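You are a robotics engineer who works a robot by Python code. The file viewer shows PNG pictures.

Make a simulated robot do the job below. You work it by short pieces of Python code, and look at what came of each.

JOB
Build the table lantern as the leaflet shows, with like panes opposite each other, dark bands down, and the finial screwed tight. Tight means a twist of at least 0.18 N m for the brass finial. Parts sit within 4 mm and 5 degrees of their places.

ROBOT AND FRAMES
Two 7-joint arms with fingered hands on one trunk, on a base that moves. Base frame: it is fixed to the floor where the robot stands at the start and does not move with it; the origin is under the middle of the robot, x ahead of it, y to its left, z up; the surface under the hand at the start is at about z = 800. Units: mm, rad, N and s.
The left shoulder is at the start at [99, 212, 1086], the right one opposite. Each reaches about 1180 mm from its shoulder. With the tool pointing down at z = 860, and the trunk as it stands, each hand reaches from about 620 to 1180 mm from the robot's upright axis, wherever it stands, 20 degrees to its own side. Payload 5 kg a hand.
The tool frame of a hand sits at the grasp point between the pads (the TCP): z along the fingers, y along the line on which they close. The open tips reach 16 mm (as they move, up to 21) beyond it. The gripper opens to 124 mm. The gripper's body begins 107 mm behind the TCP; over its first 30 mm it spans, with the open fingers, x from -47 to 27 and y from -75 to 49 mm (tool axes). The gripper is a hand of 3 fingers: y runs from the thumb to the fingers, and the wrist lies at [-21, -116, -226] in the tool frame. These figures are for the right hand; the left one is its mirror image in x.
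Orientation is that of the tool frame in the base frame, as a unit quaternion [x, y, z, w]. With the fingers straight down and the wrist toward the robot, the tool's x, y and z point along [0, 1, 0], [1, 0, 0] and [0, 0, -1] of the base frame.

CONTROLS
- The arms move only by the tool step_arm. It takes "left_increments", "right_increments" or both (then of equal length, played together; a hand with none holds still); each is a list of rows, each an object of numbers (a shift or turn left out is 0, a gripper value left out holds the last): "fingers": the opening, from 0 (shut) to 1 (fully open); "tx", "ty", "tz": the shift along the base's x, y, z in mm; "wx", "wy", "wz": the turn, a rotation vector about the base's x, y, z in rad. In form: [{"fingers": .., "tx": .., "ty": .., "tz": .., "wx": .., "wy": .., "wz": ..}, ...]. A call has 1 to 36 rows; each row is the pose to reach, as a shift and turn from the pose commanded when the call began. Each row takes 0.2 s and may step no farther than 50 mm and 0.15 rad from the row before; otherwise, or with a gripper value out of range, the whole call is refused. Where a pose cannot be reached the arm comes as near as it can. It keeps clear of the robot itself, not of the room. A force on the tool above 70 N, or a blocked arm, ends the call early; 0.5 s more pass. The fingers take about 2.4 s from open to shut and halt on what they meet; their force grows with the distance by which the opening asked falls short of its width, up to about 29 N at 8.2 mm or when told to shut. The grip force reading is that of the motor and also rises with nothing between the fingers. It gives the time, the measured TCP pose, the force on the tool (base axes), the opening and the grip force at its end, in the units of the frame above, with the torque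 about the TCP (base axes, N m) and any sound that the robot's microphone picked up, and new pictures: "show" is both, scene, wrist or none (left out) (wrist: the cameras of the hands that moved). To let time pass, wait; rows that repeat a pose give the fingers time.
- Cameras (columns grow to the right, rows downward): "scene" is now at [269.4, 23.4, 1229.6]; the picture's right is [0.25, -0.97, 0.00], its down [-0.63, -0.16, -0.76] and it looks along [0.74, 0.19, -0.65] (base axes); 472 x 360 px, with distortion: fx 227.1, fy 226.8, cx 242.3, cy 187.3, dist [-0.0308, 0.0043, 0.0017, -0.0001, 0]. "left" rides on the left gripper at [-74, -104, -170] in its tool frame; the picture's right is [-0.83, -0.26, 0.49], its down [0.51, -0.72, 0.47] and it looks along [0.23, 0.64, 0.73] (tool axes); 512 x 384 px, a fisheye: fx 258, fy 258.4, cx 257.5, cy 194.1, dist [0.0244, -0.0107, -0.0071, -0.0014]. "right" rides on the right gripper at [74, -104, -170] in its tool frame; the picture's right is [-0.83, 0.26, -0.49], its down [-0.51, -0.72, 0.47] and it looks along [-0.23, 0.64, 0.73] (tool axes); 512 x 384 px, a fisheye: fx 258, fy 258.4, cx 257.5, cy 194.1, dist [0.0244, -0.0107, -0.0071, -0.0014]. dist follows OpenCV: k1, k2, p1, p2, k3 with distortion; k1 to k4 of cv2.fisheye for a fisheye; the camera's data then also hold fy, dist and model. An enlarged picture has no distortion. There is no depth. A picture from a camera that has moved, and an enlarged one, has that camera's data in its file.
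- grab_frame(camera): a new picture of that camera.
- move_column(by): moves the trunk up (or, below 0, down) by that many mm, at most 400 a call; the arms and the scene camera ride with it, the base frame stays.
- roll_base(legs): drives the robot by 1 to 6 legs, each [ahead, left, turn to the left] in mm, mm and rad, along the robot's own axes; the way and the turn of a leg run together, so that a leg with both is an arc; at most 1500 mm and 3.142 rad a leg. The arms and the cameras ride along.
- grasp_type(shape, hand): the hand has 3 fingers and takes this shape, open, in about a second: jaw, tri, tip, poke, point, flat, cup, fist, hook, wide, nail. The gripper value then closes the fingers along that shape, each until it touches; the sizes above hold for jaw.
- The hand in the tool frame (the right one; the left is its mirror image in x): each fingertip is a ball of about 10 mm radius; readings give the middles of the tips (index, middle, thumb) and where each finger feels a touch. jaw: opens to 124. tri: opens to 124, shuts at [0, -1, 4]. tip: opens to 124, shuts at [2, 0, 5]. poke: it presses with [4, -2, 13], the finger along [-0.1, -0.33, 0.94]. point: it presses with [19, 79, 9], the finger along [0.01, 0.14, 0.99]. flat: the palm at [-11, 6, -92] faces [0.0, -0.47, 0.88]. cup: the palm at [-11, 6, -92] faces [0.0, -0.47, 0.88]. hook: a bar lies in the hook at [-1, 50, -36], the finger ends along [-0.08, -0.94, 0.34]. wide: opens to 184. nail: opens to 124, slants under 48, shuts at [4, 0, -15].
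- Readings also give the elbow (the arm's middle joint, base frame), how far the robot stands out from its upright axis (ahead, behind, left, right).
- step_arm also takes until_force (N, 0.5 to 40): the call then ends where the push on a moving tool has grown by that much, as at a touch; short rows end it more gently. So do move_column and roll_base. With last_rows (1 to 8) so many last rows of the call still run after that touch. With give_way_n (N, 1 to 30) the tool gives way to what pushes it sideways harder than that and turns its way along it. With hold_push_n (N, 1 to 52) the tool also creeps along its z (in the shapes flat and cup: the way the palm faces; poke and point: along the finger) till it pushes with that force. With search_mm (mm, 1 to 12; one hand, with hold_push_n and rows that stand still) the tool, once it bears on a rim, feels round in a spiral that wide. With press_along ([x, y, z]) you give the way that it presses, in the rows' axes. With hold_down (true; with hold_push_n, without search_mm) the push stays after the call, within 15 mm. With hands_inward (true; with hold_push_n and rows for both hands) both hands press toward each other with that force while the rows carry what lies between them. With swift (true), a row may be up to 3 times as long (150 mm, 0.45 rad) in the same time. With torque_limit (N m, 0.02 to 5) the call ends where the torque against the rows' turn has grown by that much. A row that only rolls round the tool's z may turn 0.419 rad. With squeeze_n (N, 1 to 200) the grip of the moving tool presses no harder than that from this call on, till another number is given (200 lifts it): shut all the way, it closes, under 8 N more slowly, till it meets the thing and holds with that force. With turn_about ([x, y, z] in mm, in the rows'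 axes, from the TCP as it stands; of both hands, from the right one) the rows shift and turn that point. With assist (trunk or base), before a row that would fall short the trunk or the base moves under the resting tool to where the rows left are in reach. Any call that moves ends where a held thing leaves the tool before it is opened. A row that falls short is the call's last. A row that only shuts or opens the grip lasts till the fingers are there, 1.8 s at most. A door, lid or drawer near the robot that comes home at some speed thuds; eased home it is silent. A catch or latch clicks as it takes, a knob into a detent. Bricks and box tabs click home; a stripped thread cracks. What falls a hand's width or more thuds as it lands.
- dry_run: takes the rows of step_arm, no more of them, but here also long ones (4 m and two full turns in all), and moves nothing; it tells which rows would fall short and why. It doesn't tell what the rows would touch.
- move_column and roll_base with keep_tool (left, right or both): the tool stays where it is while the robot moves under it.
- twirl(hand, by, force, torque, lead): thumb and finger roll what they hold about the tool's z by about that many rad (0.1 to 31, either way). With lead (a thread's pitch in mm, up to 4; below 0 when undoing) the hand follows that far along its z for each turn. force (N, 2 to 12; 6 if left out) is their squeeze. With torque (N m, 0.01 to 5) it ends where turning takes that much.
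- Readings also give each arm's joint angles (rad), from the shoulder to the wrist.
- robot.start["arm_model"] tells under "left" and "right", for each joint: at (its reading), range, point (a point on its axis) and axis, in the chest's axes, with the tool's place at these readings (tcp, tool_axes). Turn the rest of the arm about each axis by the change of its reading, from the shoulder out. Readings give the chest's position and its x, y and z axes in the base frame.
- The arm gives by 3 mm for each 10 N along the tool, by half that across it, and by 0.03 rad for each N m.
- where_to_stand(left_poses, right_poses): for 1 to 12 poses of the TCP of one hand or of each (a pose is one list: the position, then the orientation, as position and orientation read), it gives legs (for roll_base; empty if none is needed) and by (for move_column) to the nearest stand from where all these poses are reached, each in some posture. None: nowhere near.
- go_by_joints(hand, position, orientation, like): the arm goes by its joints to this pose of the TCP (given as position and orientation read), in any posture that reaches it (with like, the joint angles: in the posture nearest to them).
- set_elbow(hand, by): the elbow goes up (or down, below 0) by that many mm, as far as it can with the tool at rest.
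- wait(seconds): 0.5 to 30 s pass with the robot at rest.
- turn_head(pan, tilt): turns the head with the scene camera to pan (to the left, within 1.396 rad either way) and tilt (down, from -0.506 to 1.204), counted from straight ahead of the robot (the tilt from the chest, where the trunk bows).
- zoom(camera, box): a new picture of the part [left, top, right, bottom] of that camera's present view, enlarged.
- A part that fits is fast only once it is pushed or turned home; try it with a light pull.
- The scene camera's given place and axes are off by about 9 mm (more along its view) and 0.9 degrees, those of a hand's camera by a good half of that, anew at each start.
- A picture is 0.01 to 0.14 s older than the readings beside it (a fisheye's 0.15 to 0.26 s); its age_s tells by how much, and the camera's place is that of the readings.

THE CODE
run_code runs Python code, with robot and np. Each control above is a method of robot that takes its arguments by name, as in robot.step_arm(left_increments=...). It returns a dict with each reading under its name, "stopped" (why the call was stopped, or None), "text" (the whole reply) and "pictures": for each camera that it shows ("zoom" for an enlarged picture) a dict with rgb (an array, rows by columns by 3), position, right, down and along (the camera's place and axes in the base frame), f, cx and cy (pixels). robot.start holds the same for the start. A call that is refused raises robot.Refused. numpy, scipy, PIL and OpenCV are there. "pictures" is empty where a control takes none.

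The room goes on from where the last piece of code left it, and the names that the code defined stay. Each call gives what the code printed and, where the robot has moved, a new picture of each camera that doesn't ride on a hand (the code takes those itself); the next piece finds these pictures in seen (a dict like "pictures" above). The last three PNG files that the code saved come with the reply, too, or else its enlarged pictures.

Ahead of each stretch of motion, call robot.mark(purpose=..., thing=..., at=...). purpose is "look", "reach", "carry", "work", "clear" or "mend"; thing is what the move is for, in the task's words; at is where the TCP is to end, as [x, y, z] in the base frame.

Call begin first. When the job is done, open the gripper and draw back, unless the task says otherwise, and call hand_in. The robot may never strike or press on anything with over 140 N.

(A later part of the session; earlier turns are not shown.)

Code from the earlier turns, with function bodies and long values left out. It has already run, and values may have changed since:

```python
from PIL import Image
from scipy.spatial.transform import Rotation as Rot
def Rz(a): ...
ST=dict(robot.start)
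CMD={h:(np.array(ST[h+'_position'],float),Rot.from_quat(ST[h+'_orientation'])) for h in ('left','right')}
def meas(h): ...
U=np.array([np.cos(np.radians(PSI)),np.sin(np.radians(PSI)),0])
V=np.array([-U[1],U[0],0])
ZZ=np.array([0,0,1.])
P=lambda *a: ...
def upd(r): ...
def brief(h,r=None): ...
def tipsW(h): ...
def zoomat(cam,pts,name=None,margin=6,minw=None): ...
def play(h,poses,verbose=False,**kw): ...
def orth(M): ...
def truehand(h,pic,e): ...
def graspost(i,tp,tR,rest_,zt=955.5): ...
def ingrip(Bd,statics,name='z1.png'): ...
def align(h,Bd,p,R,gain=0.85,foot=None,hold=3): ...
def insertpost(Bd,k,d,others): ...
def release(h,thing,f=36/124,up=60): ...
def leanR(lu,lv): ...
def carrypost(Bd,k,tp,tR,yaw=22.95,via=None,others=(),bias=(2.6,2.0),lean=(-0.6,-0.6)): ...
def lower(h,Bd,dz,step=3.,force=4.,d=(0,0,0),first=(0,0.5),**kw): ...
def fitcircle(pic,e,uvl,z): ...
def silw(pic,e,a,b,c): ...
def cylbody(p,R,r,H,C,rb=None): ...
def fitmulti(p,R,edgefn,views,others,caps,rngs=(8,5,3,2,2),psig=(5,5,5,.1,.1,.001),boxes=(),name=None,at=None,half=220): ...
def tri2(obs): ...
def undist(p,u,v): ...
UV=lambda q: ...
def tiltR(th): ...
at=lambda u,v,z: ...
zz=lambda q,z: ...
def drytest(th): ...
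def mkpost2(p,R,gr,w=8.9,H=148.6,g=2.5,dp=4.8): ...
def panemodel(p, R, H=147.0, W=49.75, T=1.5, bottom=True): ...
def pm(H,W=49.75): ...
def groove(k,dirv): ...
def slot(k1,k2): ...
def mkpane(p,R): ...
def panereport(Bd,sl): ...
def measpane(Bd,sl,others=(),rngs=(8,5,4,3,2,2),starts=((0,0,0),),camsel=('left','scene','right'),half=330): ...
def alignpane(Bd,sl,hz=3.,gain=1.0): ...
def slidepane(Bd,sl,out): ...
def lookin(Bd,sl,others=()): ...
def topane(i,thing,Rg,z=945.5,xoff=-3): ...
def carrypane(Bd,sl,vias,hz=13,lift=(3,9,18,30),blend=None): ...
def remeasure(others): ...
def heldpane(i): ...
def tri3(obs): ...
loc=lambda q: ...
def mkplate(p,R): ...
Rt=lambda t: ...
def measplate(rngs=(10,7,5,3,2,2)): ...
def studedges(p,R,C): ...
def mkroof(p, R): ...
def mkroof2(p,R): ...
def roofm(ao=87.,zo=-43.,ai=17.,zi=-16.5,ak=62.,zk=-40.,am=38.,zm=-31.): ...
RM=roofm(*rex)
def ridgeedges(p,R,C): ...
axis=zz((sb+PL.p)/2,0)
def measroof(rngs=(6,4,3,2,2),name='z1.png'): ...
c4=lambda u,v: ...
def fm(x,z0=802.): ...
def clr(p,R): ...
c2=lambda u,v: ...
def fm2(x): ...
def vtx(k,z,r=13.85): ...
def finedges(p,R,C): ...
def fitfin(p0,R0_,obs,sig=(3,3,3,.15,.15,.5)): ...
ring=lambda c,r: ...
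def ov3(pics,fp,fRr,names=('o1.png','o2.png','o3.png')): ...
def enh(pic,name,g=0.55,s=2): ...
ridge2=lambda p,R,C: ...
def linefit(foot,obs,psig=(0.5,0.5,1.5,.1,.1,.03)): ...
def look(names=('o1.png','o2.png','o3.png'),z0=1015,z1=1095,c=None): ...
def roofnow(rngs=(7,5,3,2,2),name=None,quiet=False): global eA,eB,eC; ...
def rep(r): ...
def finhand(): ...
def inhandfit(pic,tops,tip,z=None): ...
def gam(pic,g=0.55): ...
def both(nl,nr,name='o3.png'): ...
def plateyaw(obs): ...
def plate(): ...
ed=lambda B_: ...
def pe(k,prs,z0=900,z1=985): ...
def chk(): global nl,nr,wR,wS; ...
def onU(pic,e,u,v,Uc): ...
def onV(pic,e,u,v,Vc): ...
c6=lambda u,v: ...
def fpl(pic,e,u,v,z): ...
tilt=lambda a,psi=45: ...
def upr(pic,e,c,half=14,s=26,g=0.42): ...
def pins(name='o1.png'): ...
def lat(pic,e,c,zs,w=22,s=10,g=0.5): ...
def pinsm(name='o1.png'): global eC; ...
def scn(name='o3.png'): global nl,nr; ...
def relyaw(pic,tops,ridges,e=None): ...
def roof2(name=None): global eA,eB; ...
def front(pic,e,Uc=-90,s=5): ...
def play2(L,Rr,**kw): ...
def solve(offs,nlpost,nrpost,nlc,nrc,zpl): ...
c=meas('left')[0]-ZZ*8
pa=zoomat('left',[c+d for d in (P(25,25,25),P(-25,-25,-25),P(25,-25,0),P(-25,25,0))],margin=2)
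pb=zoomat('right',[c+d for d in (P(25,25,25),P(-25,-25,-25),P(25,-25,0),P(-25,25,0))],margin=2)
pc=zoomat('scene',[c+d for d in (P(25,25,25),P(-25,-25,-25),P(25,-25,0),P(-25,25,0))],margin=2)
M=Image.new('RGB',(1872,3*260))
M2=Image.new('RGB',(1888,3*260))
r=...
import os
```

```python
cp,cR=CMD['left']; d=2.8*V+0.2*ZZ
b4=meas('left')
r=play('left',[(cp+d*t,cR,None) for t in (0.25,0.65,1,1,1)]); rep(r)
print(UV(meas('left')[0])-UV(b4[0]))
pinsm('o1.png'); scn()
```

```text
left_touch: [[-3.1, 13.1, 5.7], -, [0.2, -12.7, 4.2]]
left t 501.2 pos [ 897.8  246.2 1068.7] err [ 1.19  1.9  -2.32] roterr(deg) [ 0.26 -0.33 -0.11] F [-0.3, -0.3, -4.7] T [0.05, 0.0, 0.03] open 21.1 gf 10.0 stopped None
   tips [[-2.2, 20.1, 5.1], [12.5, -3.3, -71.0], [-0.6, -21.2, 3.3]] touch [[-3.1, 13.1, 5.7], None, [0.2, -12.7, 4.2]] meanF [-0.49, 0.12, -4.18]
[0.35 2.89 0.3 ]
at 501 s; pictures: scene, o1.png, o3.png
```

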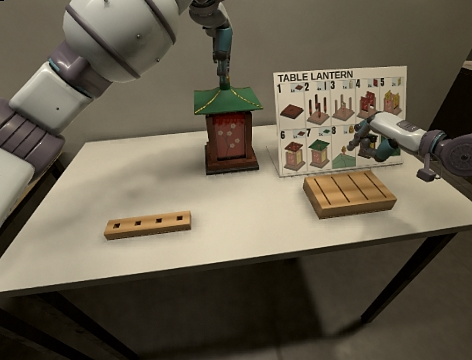

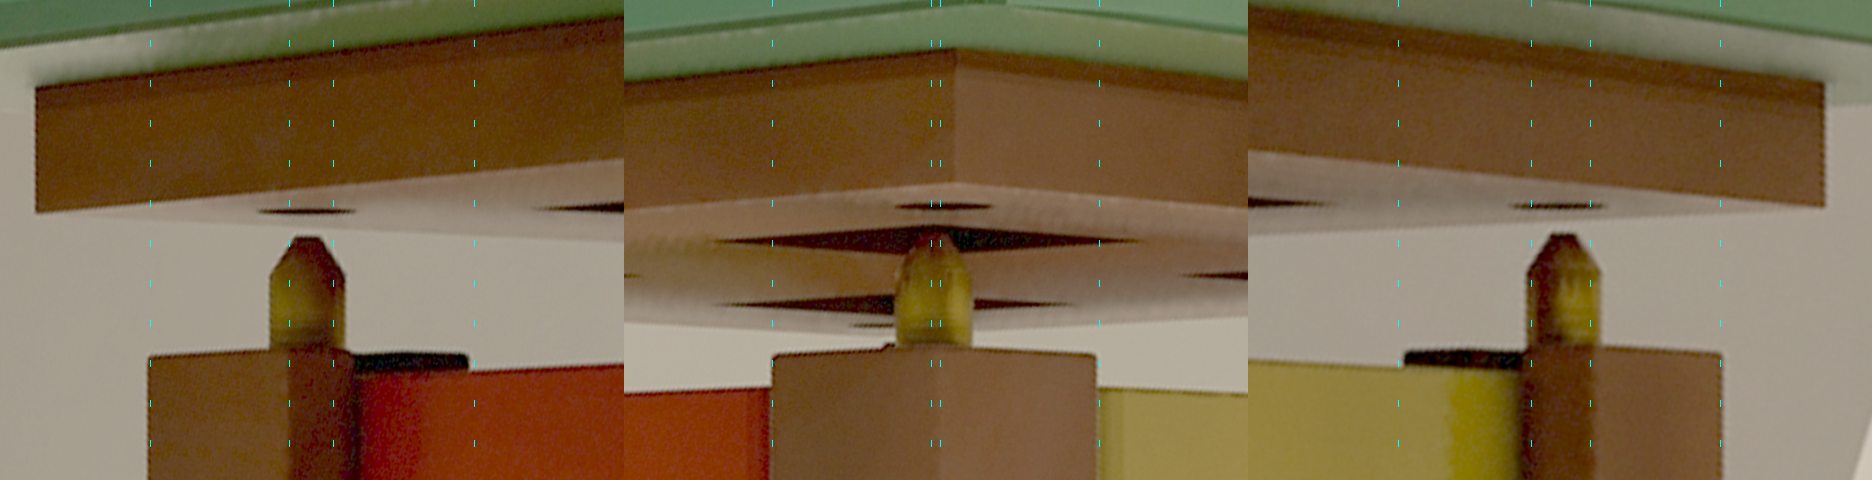

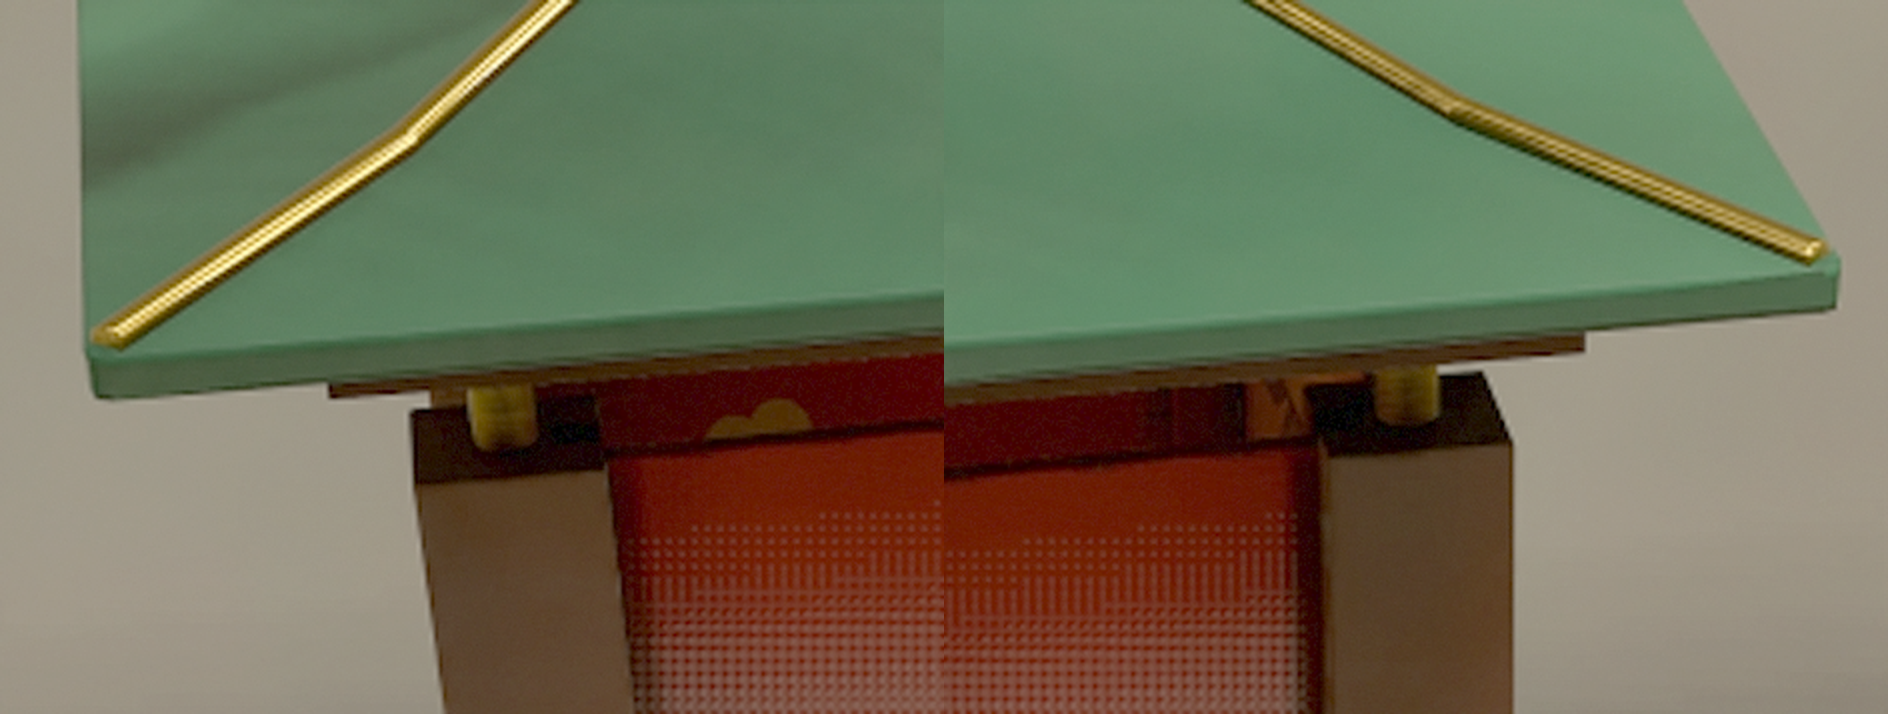

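```python
print(solve((-0.1,0.7,-0.35),(416,484),(1512,443),(331,398),(1584,351),0))
cp,cR=CMD['left']; d=-0.3*U-0.3*V; R2=Rz(np.radians(-0.25))*cR if False else Rot.from_rotvec([0,0,np.radians(-0.25)])*cR
b4=meas('left')
zs=[1.2,2.6,4,5.5,7,8.5,10,11.5,13,14,15,15]
r=play('left',[(cp+d-ZZ*z,R2,None) for z in zs],until_force=6.5); rep(r)
print(UV(meas('left')[0])-UV(b4[0]))
pinsm('o1.png'); scn()
```

```text
near posts (U,V of top) [-55.95  54.2 ] [-56.13 -55.23]
plate corners [array([-70.5 ,  69.5 , 996.25]), array([-70.5 , -69.92, 995.67])]
near edge dV 0.3 -> a,b [0.9 1. ] yaw 0.56 res [ 0.11 -0.05 -0.1  -0.05]
[0.9  1.   0.01]
left_touch: [[-2.5, 14.6, 5.2], -, [0.1, -12.9, 4.2]]
left t 504.4 pos [ 897.2  244.8 1057.1] err [ 0.75  0.89 -0.02] roterr(deg) [ 0.26 -0.33  0.14] F [-0.2, 1.4, -1.1] T [-0.04, -0.01, 0.01] open 21.8 gf 10.0 stopped stopped in row 12 (left hand): the force on the tool changed by as much as was asked; the commanded pose now lies on the row's line, as far along as the tool got
   tips [[-2.2, 20.1, 5.1], [12.5, -3.3, -71.0], [-1.4, -20.6, 2.8]] touch [[-2.5, 14.6, 5.2], None, [0.1, -12.9, 4.2]] meanF [-0.49, 0.12, -4.18]
[ -1.1   -1.06 -11.6 ]
at 504 s; pictures: scene, o1.png, o3.png
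```

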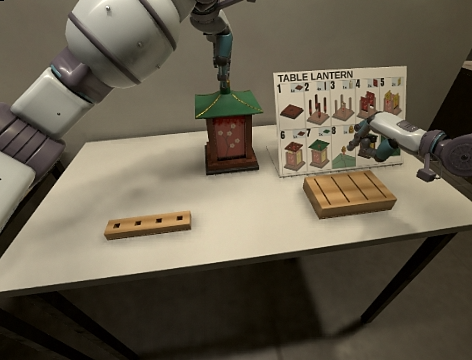

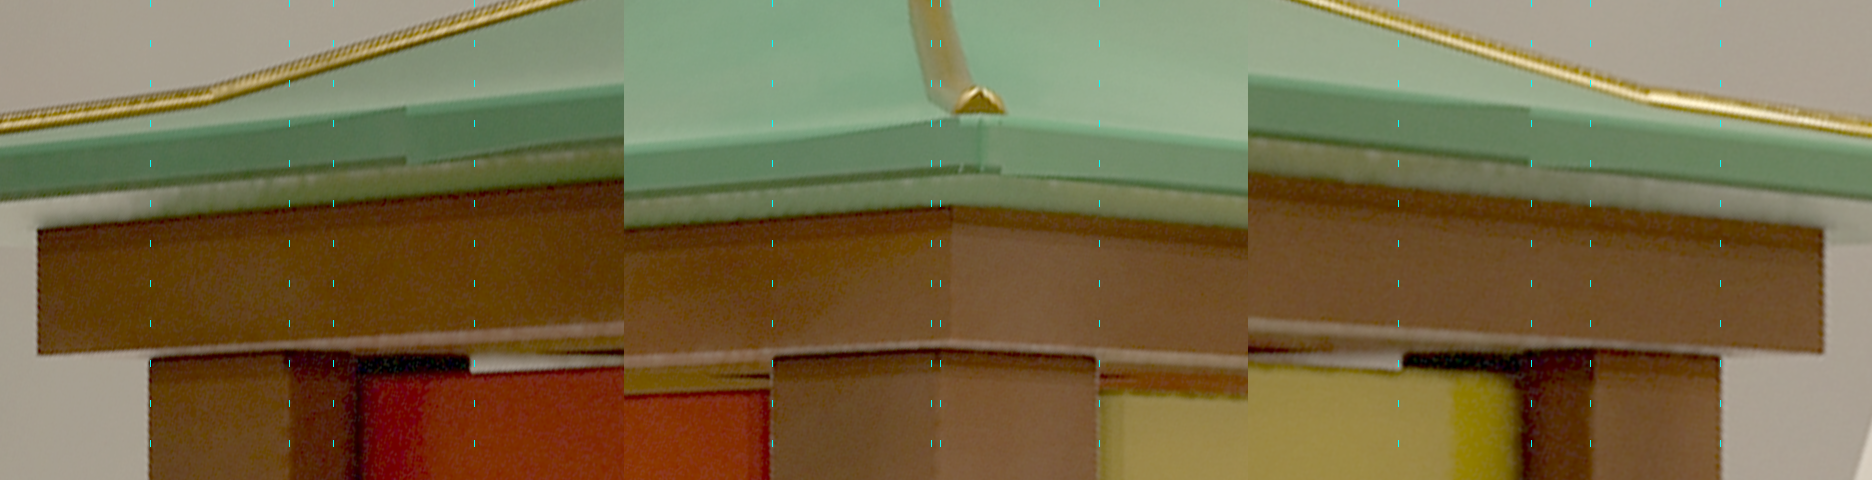

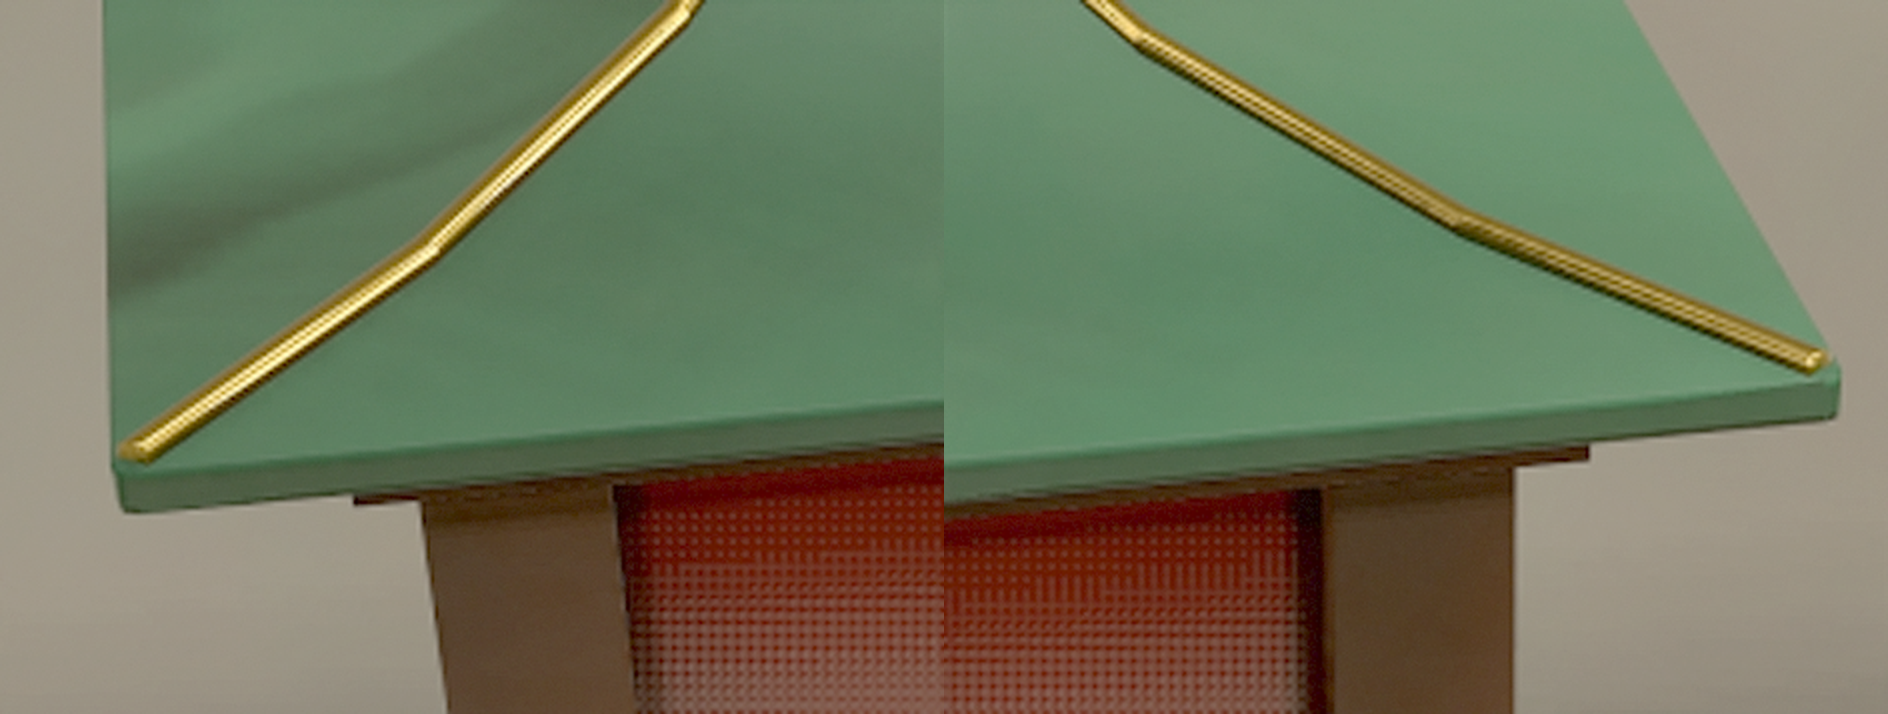

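```python
c=meas('left')[0]-ZZ*6
box=[c+d for d in (P(20,20,18),P(-20,-20,-18),P(20,-20,0),P(-20,20,0))]
pb=zoomat('right',box,margin=1,minw=30)
pa=zoomat('left',box,margin=2)
enh(pa,'o1.png');enh(pb,'o2.png')
print(tipsW('left'))
```

```text
[[ 917.31  247.14 1052.09]
 [ 890.94  255.92 1128.13]
 [ 877.44  238.88 1054.2 ]]
at 504 s; pictures: o1.png, o2.png
```

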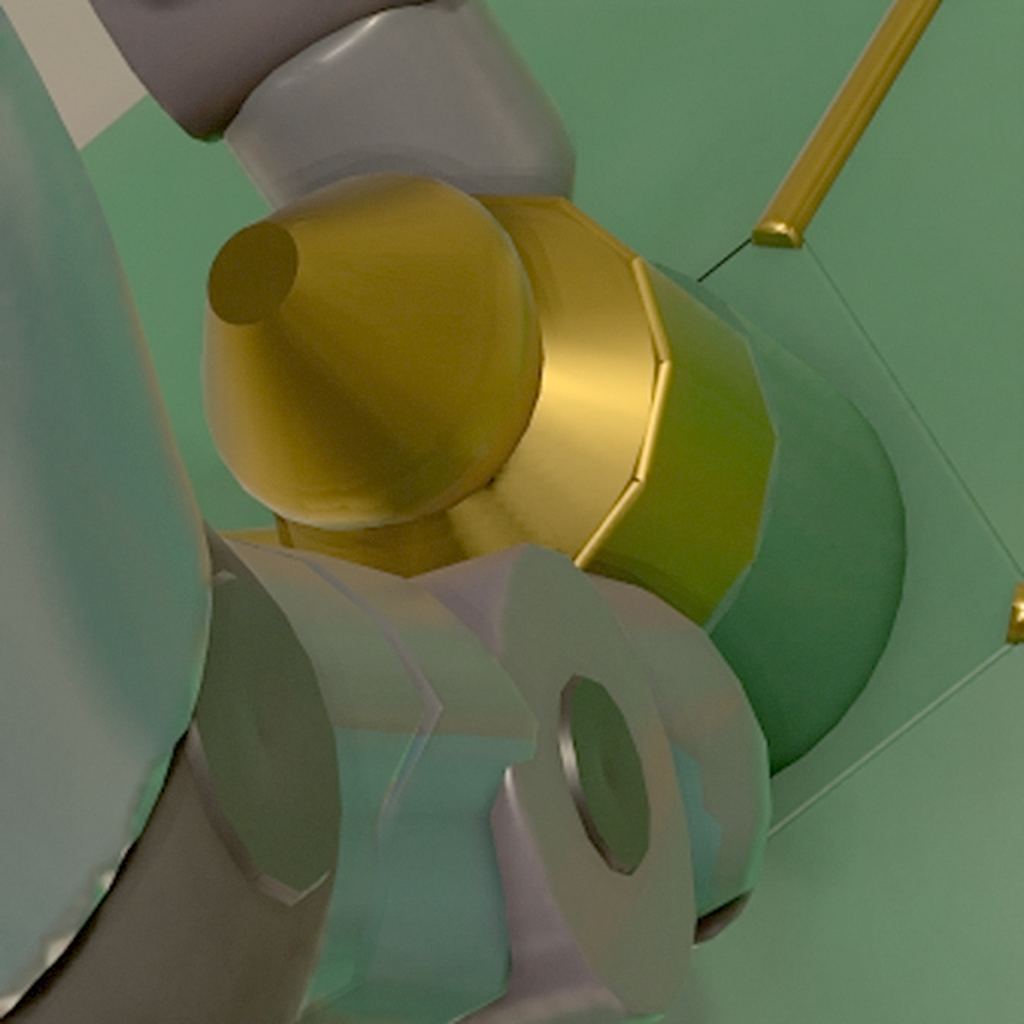

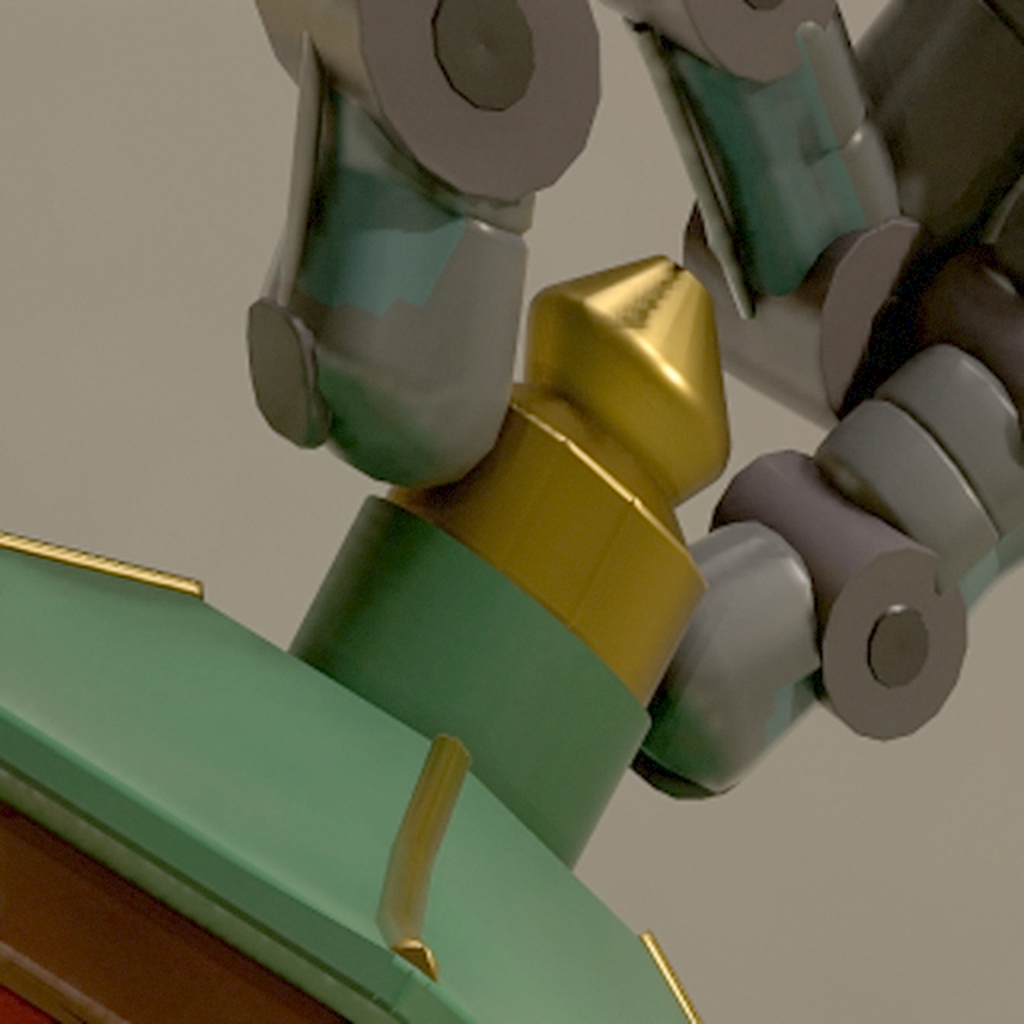

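```python
robot.mark(purpose="work",thing="brass finial",at=[897.2,244.8,1056.0])
cp,cR=CMD['left']
r=play('left',[(cp-ZZ*z,cR,0.0) for z in (1.2,2.6,3.6,3.6,3.6,3.6)],squeeze_n=13); rep(r)
print(meas('left')[0],ST['left_ft_torque'])
```

```text
left_touch: [[-2.8, 13.7, 4.9], -, [0.1, -13.3, 3.0]]
left t 505.6 pos [ 897.3  244.7 1056.6] err [0.85 0.79 3.08] roterr(deg) [ 0.2  -0.58  0.06] F [0.2, -0.4, 3.9] T [-0.01, 0.0, -0.03] open 21.5 gf 13.4 stopped None
   tips [[-2.2, 20.1, 5.1], [13.2, -2.9, -72.5], [0.0, -20.9, 2.5]] touch [[-2.8, 13.7, 4.9], None, [0.1, -13.3, 3.0]] meanF [0.81, -0.25, 3.24]
[ 897.3  244.7 1056.6] [-0.01, 0.0, -0.03]
at 506 s; pictures: scene
```

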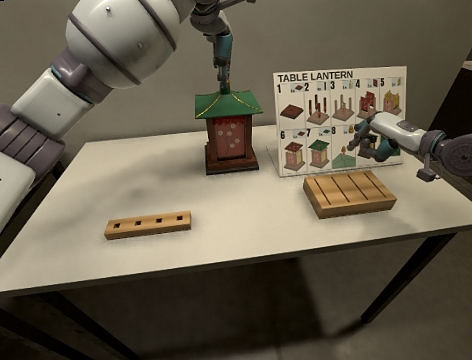

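```python
mp,mR=meas('left'); piv_t=np.array([-1.35,0.2,0.])
cp,cR=CMD['left']; CP0,CR0=cp-ZZ*3.3,cR; PIV=CP0+CR0.apply(piv_t)
def tw(a,dz=0.):
    Q=Rot.from_rotvec([0,0,-a]); return (PIV+Q.apply(CP0-PIV)-ZZ*dz,Q*CR0,0.0)
rows=[tw(0,-1.7),tw(0,0)]+[tw(a) for a in (0.02,0.04,0.06,0.08,0.10,0.10,0.10,0.10)]
r=play('left',rows,torque_limit=0.23); rep(r)
def psi(): 
    y=meas('left')[1].apply([0,1,0]);return np.degrees(np.arctan2(y[1],y[0]))
print('psi',psi(),ST['left_ft_torque'])
pinsm('o1.png'); scn()
```

```text
left_touch: [[-2.7, 12.6, 3.7], -, [-0.8, -12.9, 3.2]]
left t 509.7 pos [ 896.7  245.3 1056.7] err [0.12 1.35 6.48] roterr(deg) [ 0.08 -0.52  0.42] F [1.0, -0.9, 3.3] T [0.02, 0.06, -0.01] open 21.4 gf 12.5 stopped None
   tips [[-2.8, 16.4, 3.7], [12.1, -2.1, -71.8], [-1.3, -18.5, 2.6]] touch [[-2.7, 12.6, 3.7], None, [-0.8, -12.9, 3.2]] meanF [0.92, 0.28, 9.51]
psi 7.379967184715997 [0.02, 0.06, -0.01]
at 511 s; pictures: scene, o1.png, o3.png
```

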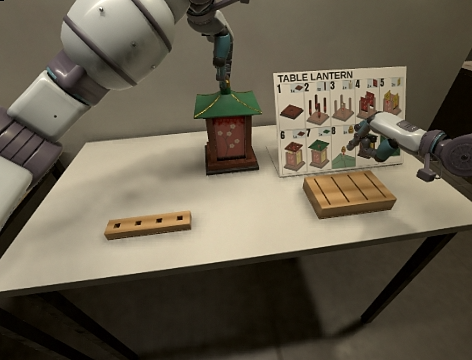

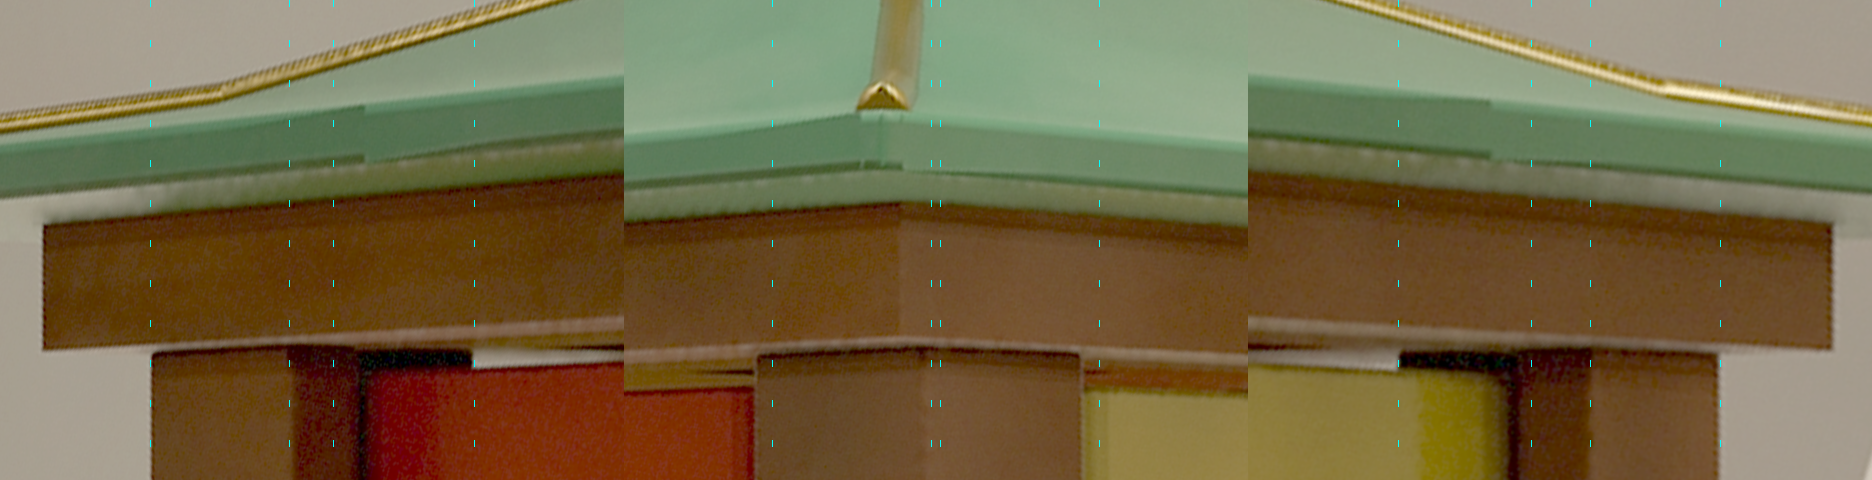

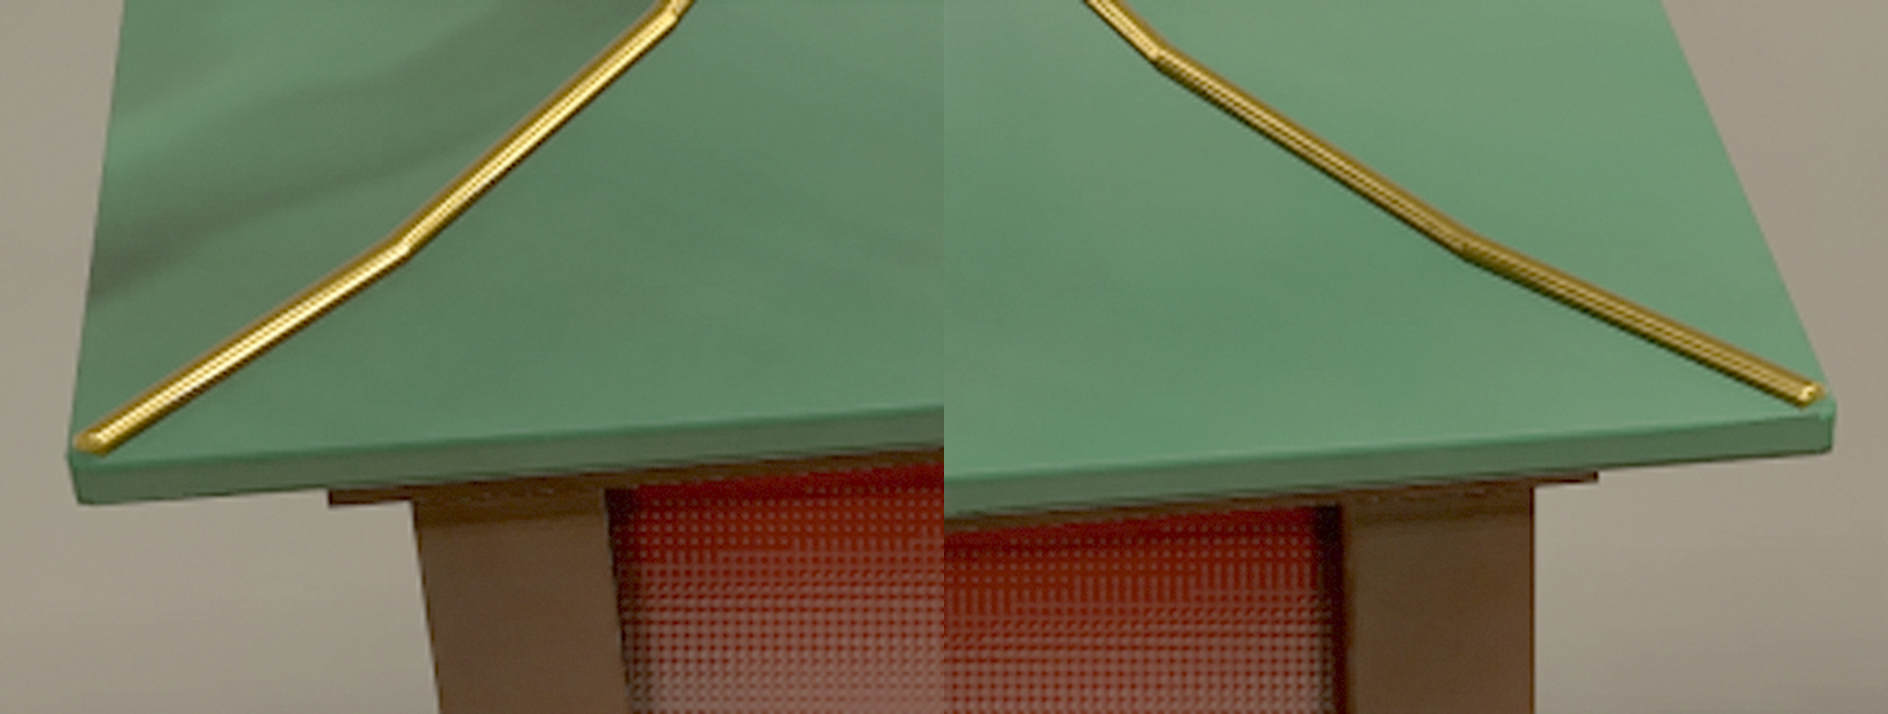

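```python
print(r['text'])
c=meas('left')[0]-ZZ*6
box=[c+d for d in (P(20,20,18),P(-20,-20,-18),P(20,-20,0),P(-20,20,0))]
pb=zoomat('right',box,margin=1,minw=30)
pa=zoomat('left',box,margin=2)
enh(pa,'o1.png');enh(pb,'o2.png')
g=robot.grab_frame(camera='left'); print(g['text'][:1500])
```

```text
t: 509.7
left_position: [896.7, 245.3, 1056.7]
left_orientation: [0.66, 0.751, 0.003, 0.002]
left_ft_force: [1.0, -0.9, 3.3]
left_mean force: [0.92, 0.28, 9.51]
left_ft_torque: [0.02, 0.06, -0.01]
left_opening: 21.4
left_grasp_force: 12.5
left_shape: tip
left_fingertips: [[-2.8, 16.4, 3.7], [12.1, -2.1, -71.8], [-1.3, -18.5, 2.6]]
left_touch: [[-2.7, 12.6, 3.7], -, [-0.8, -12.9, 3.2]]
left_joint angles: [2.054, 0.688, -0.913, 1.55, 0.92, -1.674, 0.738]
left_elbow: [486.9, 491.8, 1050.7]
right_position: [885.0, -127.8, 903.5]
right_orientation: [0.359, 0.867, 0.319, 0.131]
right_ft_force: [1.2, 0.3, -0.7]
right_mean force: [-0.13, 0.02, -0.13]
right_ft_torque: [0.03, 0.01, -0.01]
right_opening: 0.0
right_grasp_force: 0.1
right_shape: poke
right_fingertips: [[5.3, 1.7, 3.9], [-13.7, -4.1, -55.8], [7.9, -4.0, -49.7]]
right_joint angles: [2.063, 0.972, -1.566, 1.733, 1.63, -0.129, -0.155]
right_elbow: [393.8, -585.7, 1046.9]
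left joints allow a turn about the tool's z of: [2.094, -2.094]
trunk travel left (down, up): [-276.0, 288.0]
robot x, y, heading: [-1.0, 0.1, 0.0]
stands out: [952.0, 298.0, 590.0, 668.0]
chest position: [81.0, -0.6, 1098.9]
chest axes: [[0.8084, 0.0001, -0.5887], [0.0, 1.0, 0.0002], [0.5887, -0.0002, 0.8084]]
head pan, tilt: [0.25, 0.705]
taken
at 511 s; pictures: o1.png, o2.png
```

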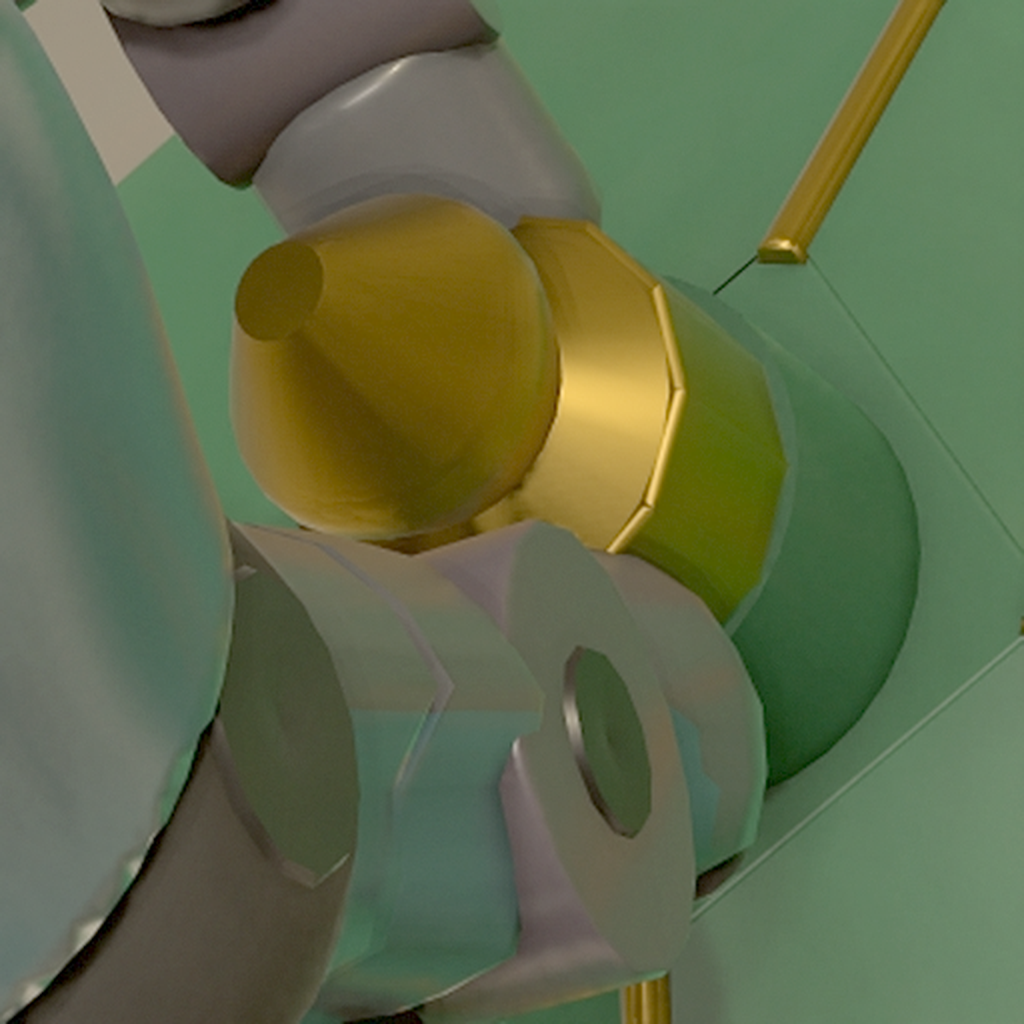

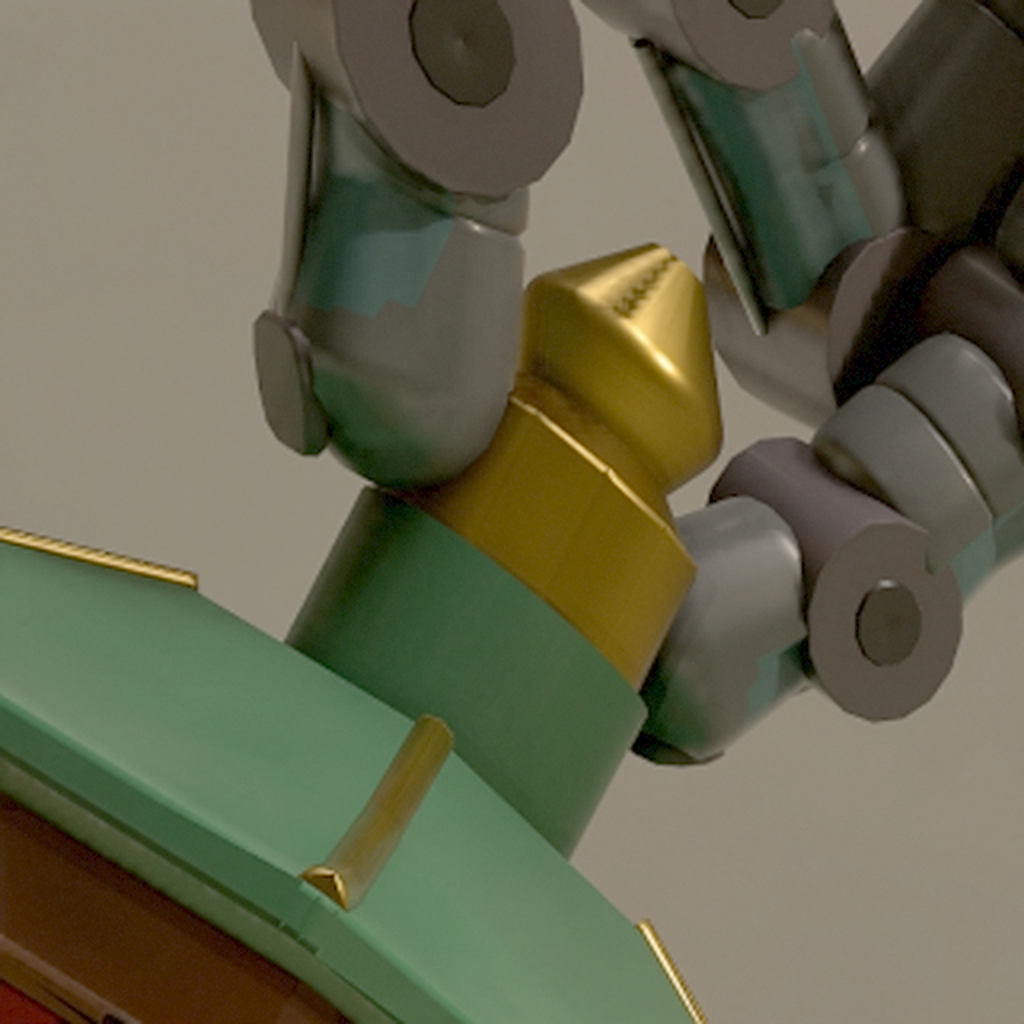

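```python
print(RM)
c=zz(axis,1040)
pa=zoomat('left',[c+d for d in (P(25,25,25),P(-25,-25,-25),P(25,-25,0),P(-25,25,0))],margin=2)
enh(pa,'o1.png')
pinsm('o2.png')
```

```text
{'c': array([0., 0., 0.]), 'oFL': array([ 87.97,  87.97, -45.42]), 'iFL': array([ 16.35,  16.35, -17.68]), 'kFL': array([ 60.28,  60.28, -40.51]), 'mFL': array([ 34.44,  34.44, -30.5 ]), 'oFR': array([ 87.97, -87.97, -45.42]), 'iFR': array([ 16.35, -16.35, -17.68]), 'kFR': array([ 60.28, -60.28, -40.51]), 'mFR': array([ 34.44, -34.44, -30.5 ]), 'oNR': array([-87.97, -87.97, -45.42]), 'iNR': array([-16.35, -16.35, -17.68]), 'kNR': array([-60.28, -60.28, -40.51]), 'mNR': array([-34.44, -34.44, -30.5 ]), 'oNL': array([-87.97,  87.97, -45.42]), 'iNL': array([-16.35,  16.35, -17.68]), 'kNL': array([-60.28,  60.28, -40.51]), 'mNL': array([-34.44,  34.44, -30.5 ])}
at 511 s; pictures: o1.png, o2.png
```

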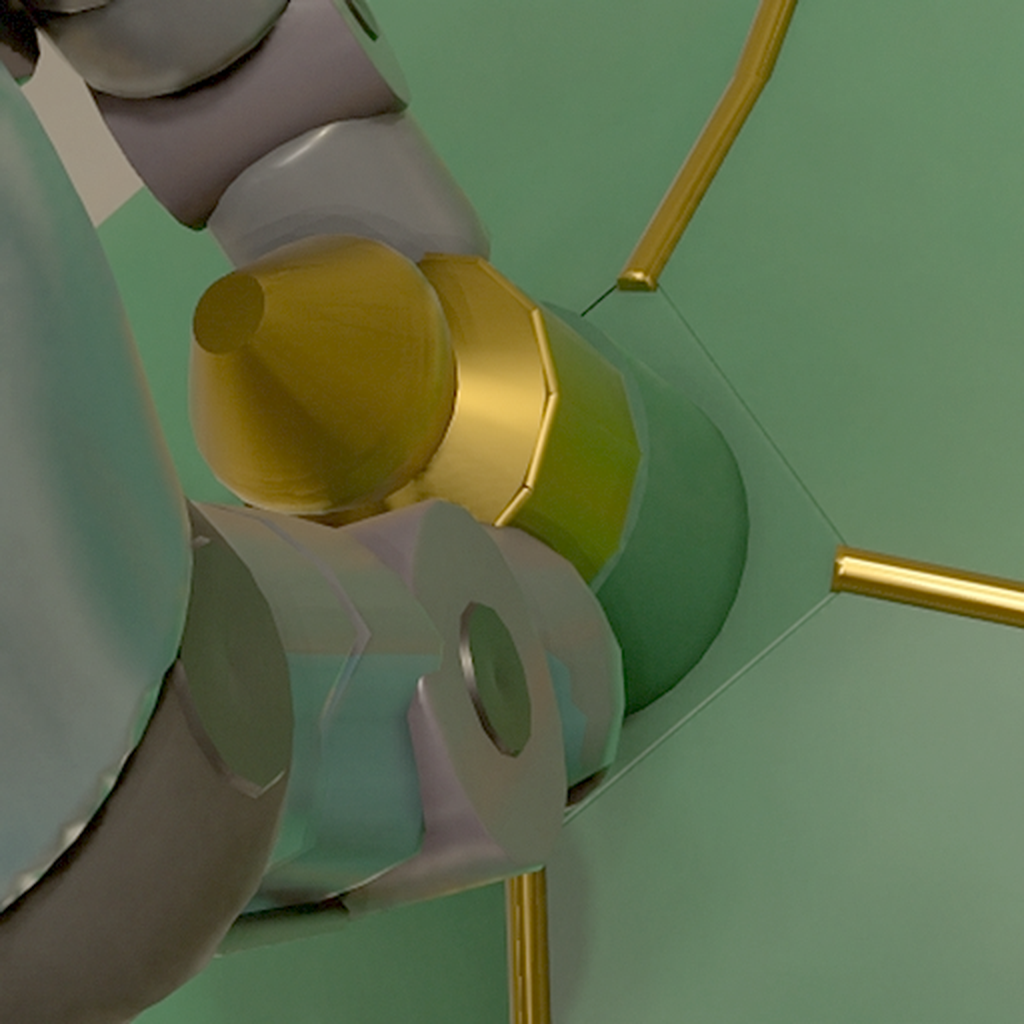

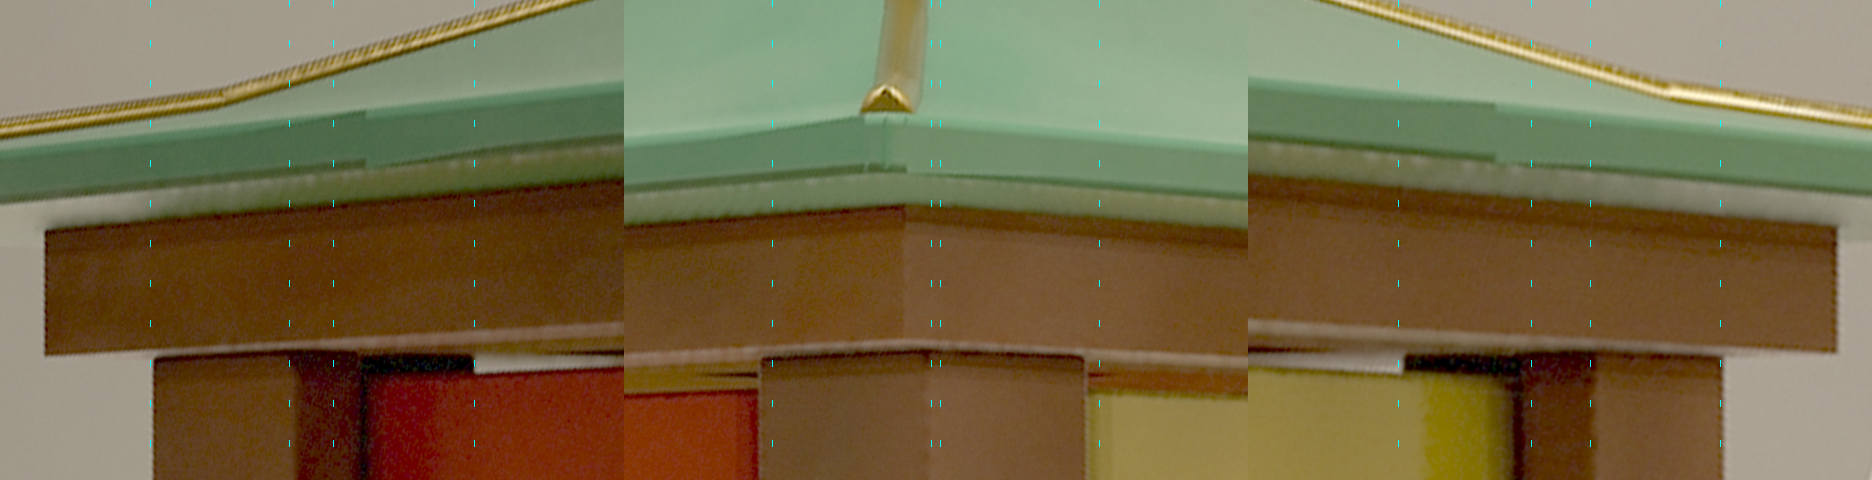

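```python
relyaw(pa,[(481,258),(537,311),(552,394),(527,489)],{'iFR':(637,279),'iNR':(838,567),'mFR':(757,64)})
relyaw(pa,[(537,311),(552,394),(527,489)],{'iFR':(637,279),'iNR':(838,567)})
```

```text
roof yaw 19.62 finial on roof -3.78
roof yaw 20.02 finial on roof -4.22
at 511 s; pictures: none, as the robot has not moved
```

```python
def rd(r): print(r['t'],'z',r['left_position'][2],'psi %.1f'%psi(),'open',r['left_opening'],'gf',r['left_grasp_force'],'F',r['left_ft_force'],'mF',r.get('left_mean force'),'T',r['left_ft_torque'],'\n    tips',r['left_fingertips'][0],r['left_fingertips'][2],'touch',r.get('left_touch'),r['stopped'])
for k in range(2):
    r=robot.wait(seconds=0.5); upd(r); rd(r)
c=meas('left')[0]-ZZ*6
box=[c+d for d in (P(20,20,18),P(-20,-20,-18),P(20,-20,0),P(-20,20,0))]
pb=zoomat('right',box,margin=1,minw=30);enh(pb,'o2.png')
pinsm('o1.png')
```

```text
511.4 z 1056.7 psi 7.4 open 21.0 gf 13.0 F [1.3, -0.9, 21.2] mF [0.61, 0.05, 10.11] T [-0.06, 0.06, 0.26] 
    tips [-2.8, 16.4, 3.7] [-1.4, -18.9, 2.8] touch None None
512.0 z 1056.7 psi 7.4 open 20.9 gf 12.7 F [-1.4, 0.5, 4.1] mF [1.03, -0.27, 10.3] T [0.03, 0.06, 0.04] 
    tips [-2.8, 16.4, 3.7] [-1.1, -17.7, 3.3] touch [[-2.8, 12.6, 3.6], None, [-0.8, -12.7, 2.8]] None
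at 515 s; pictures: scene, o2.png, o1.png
```

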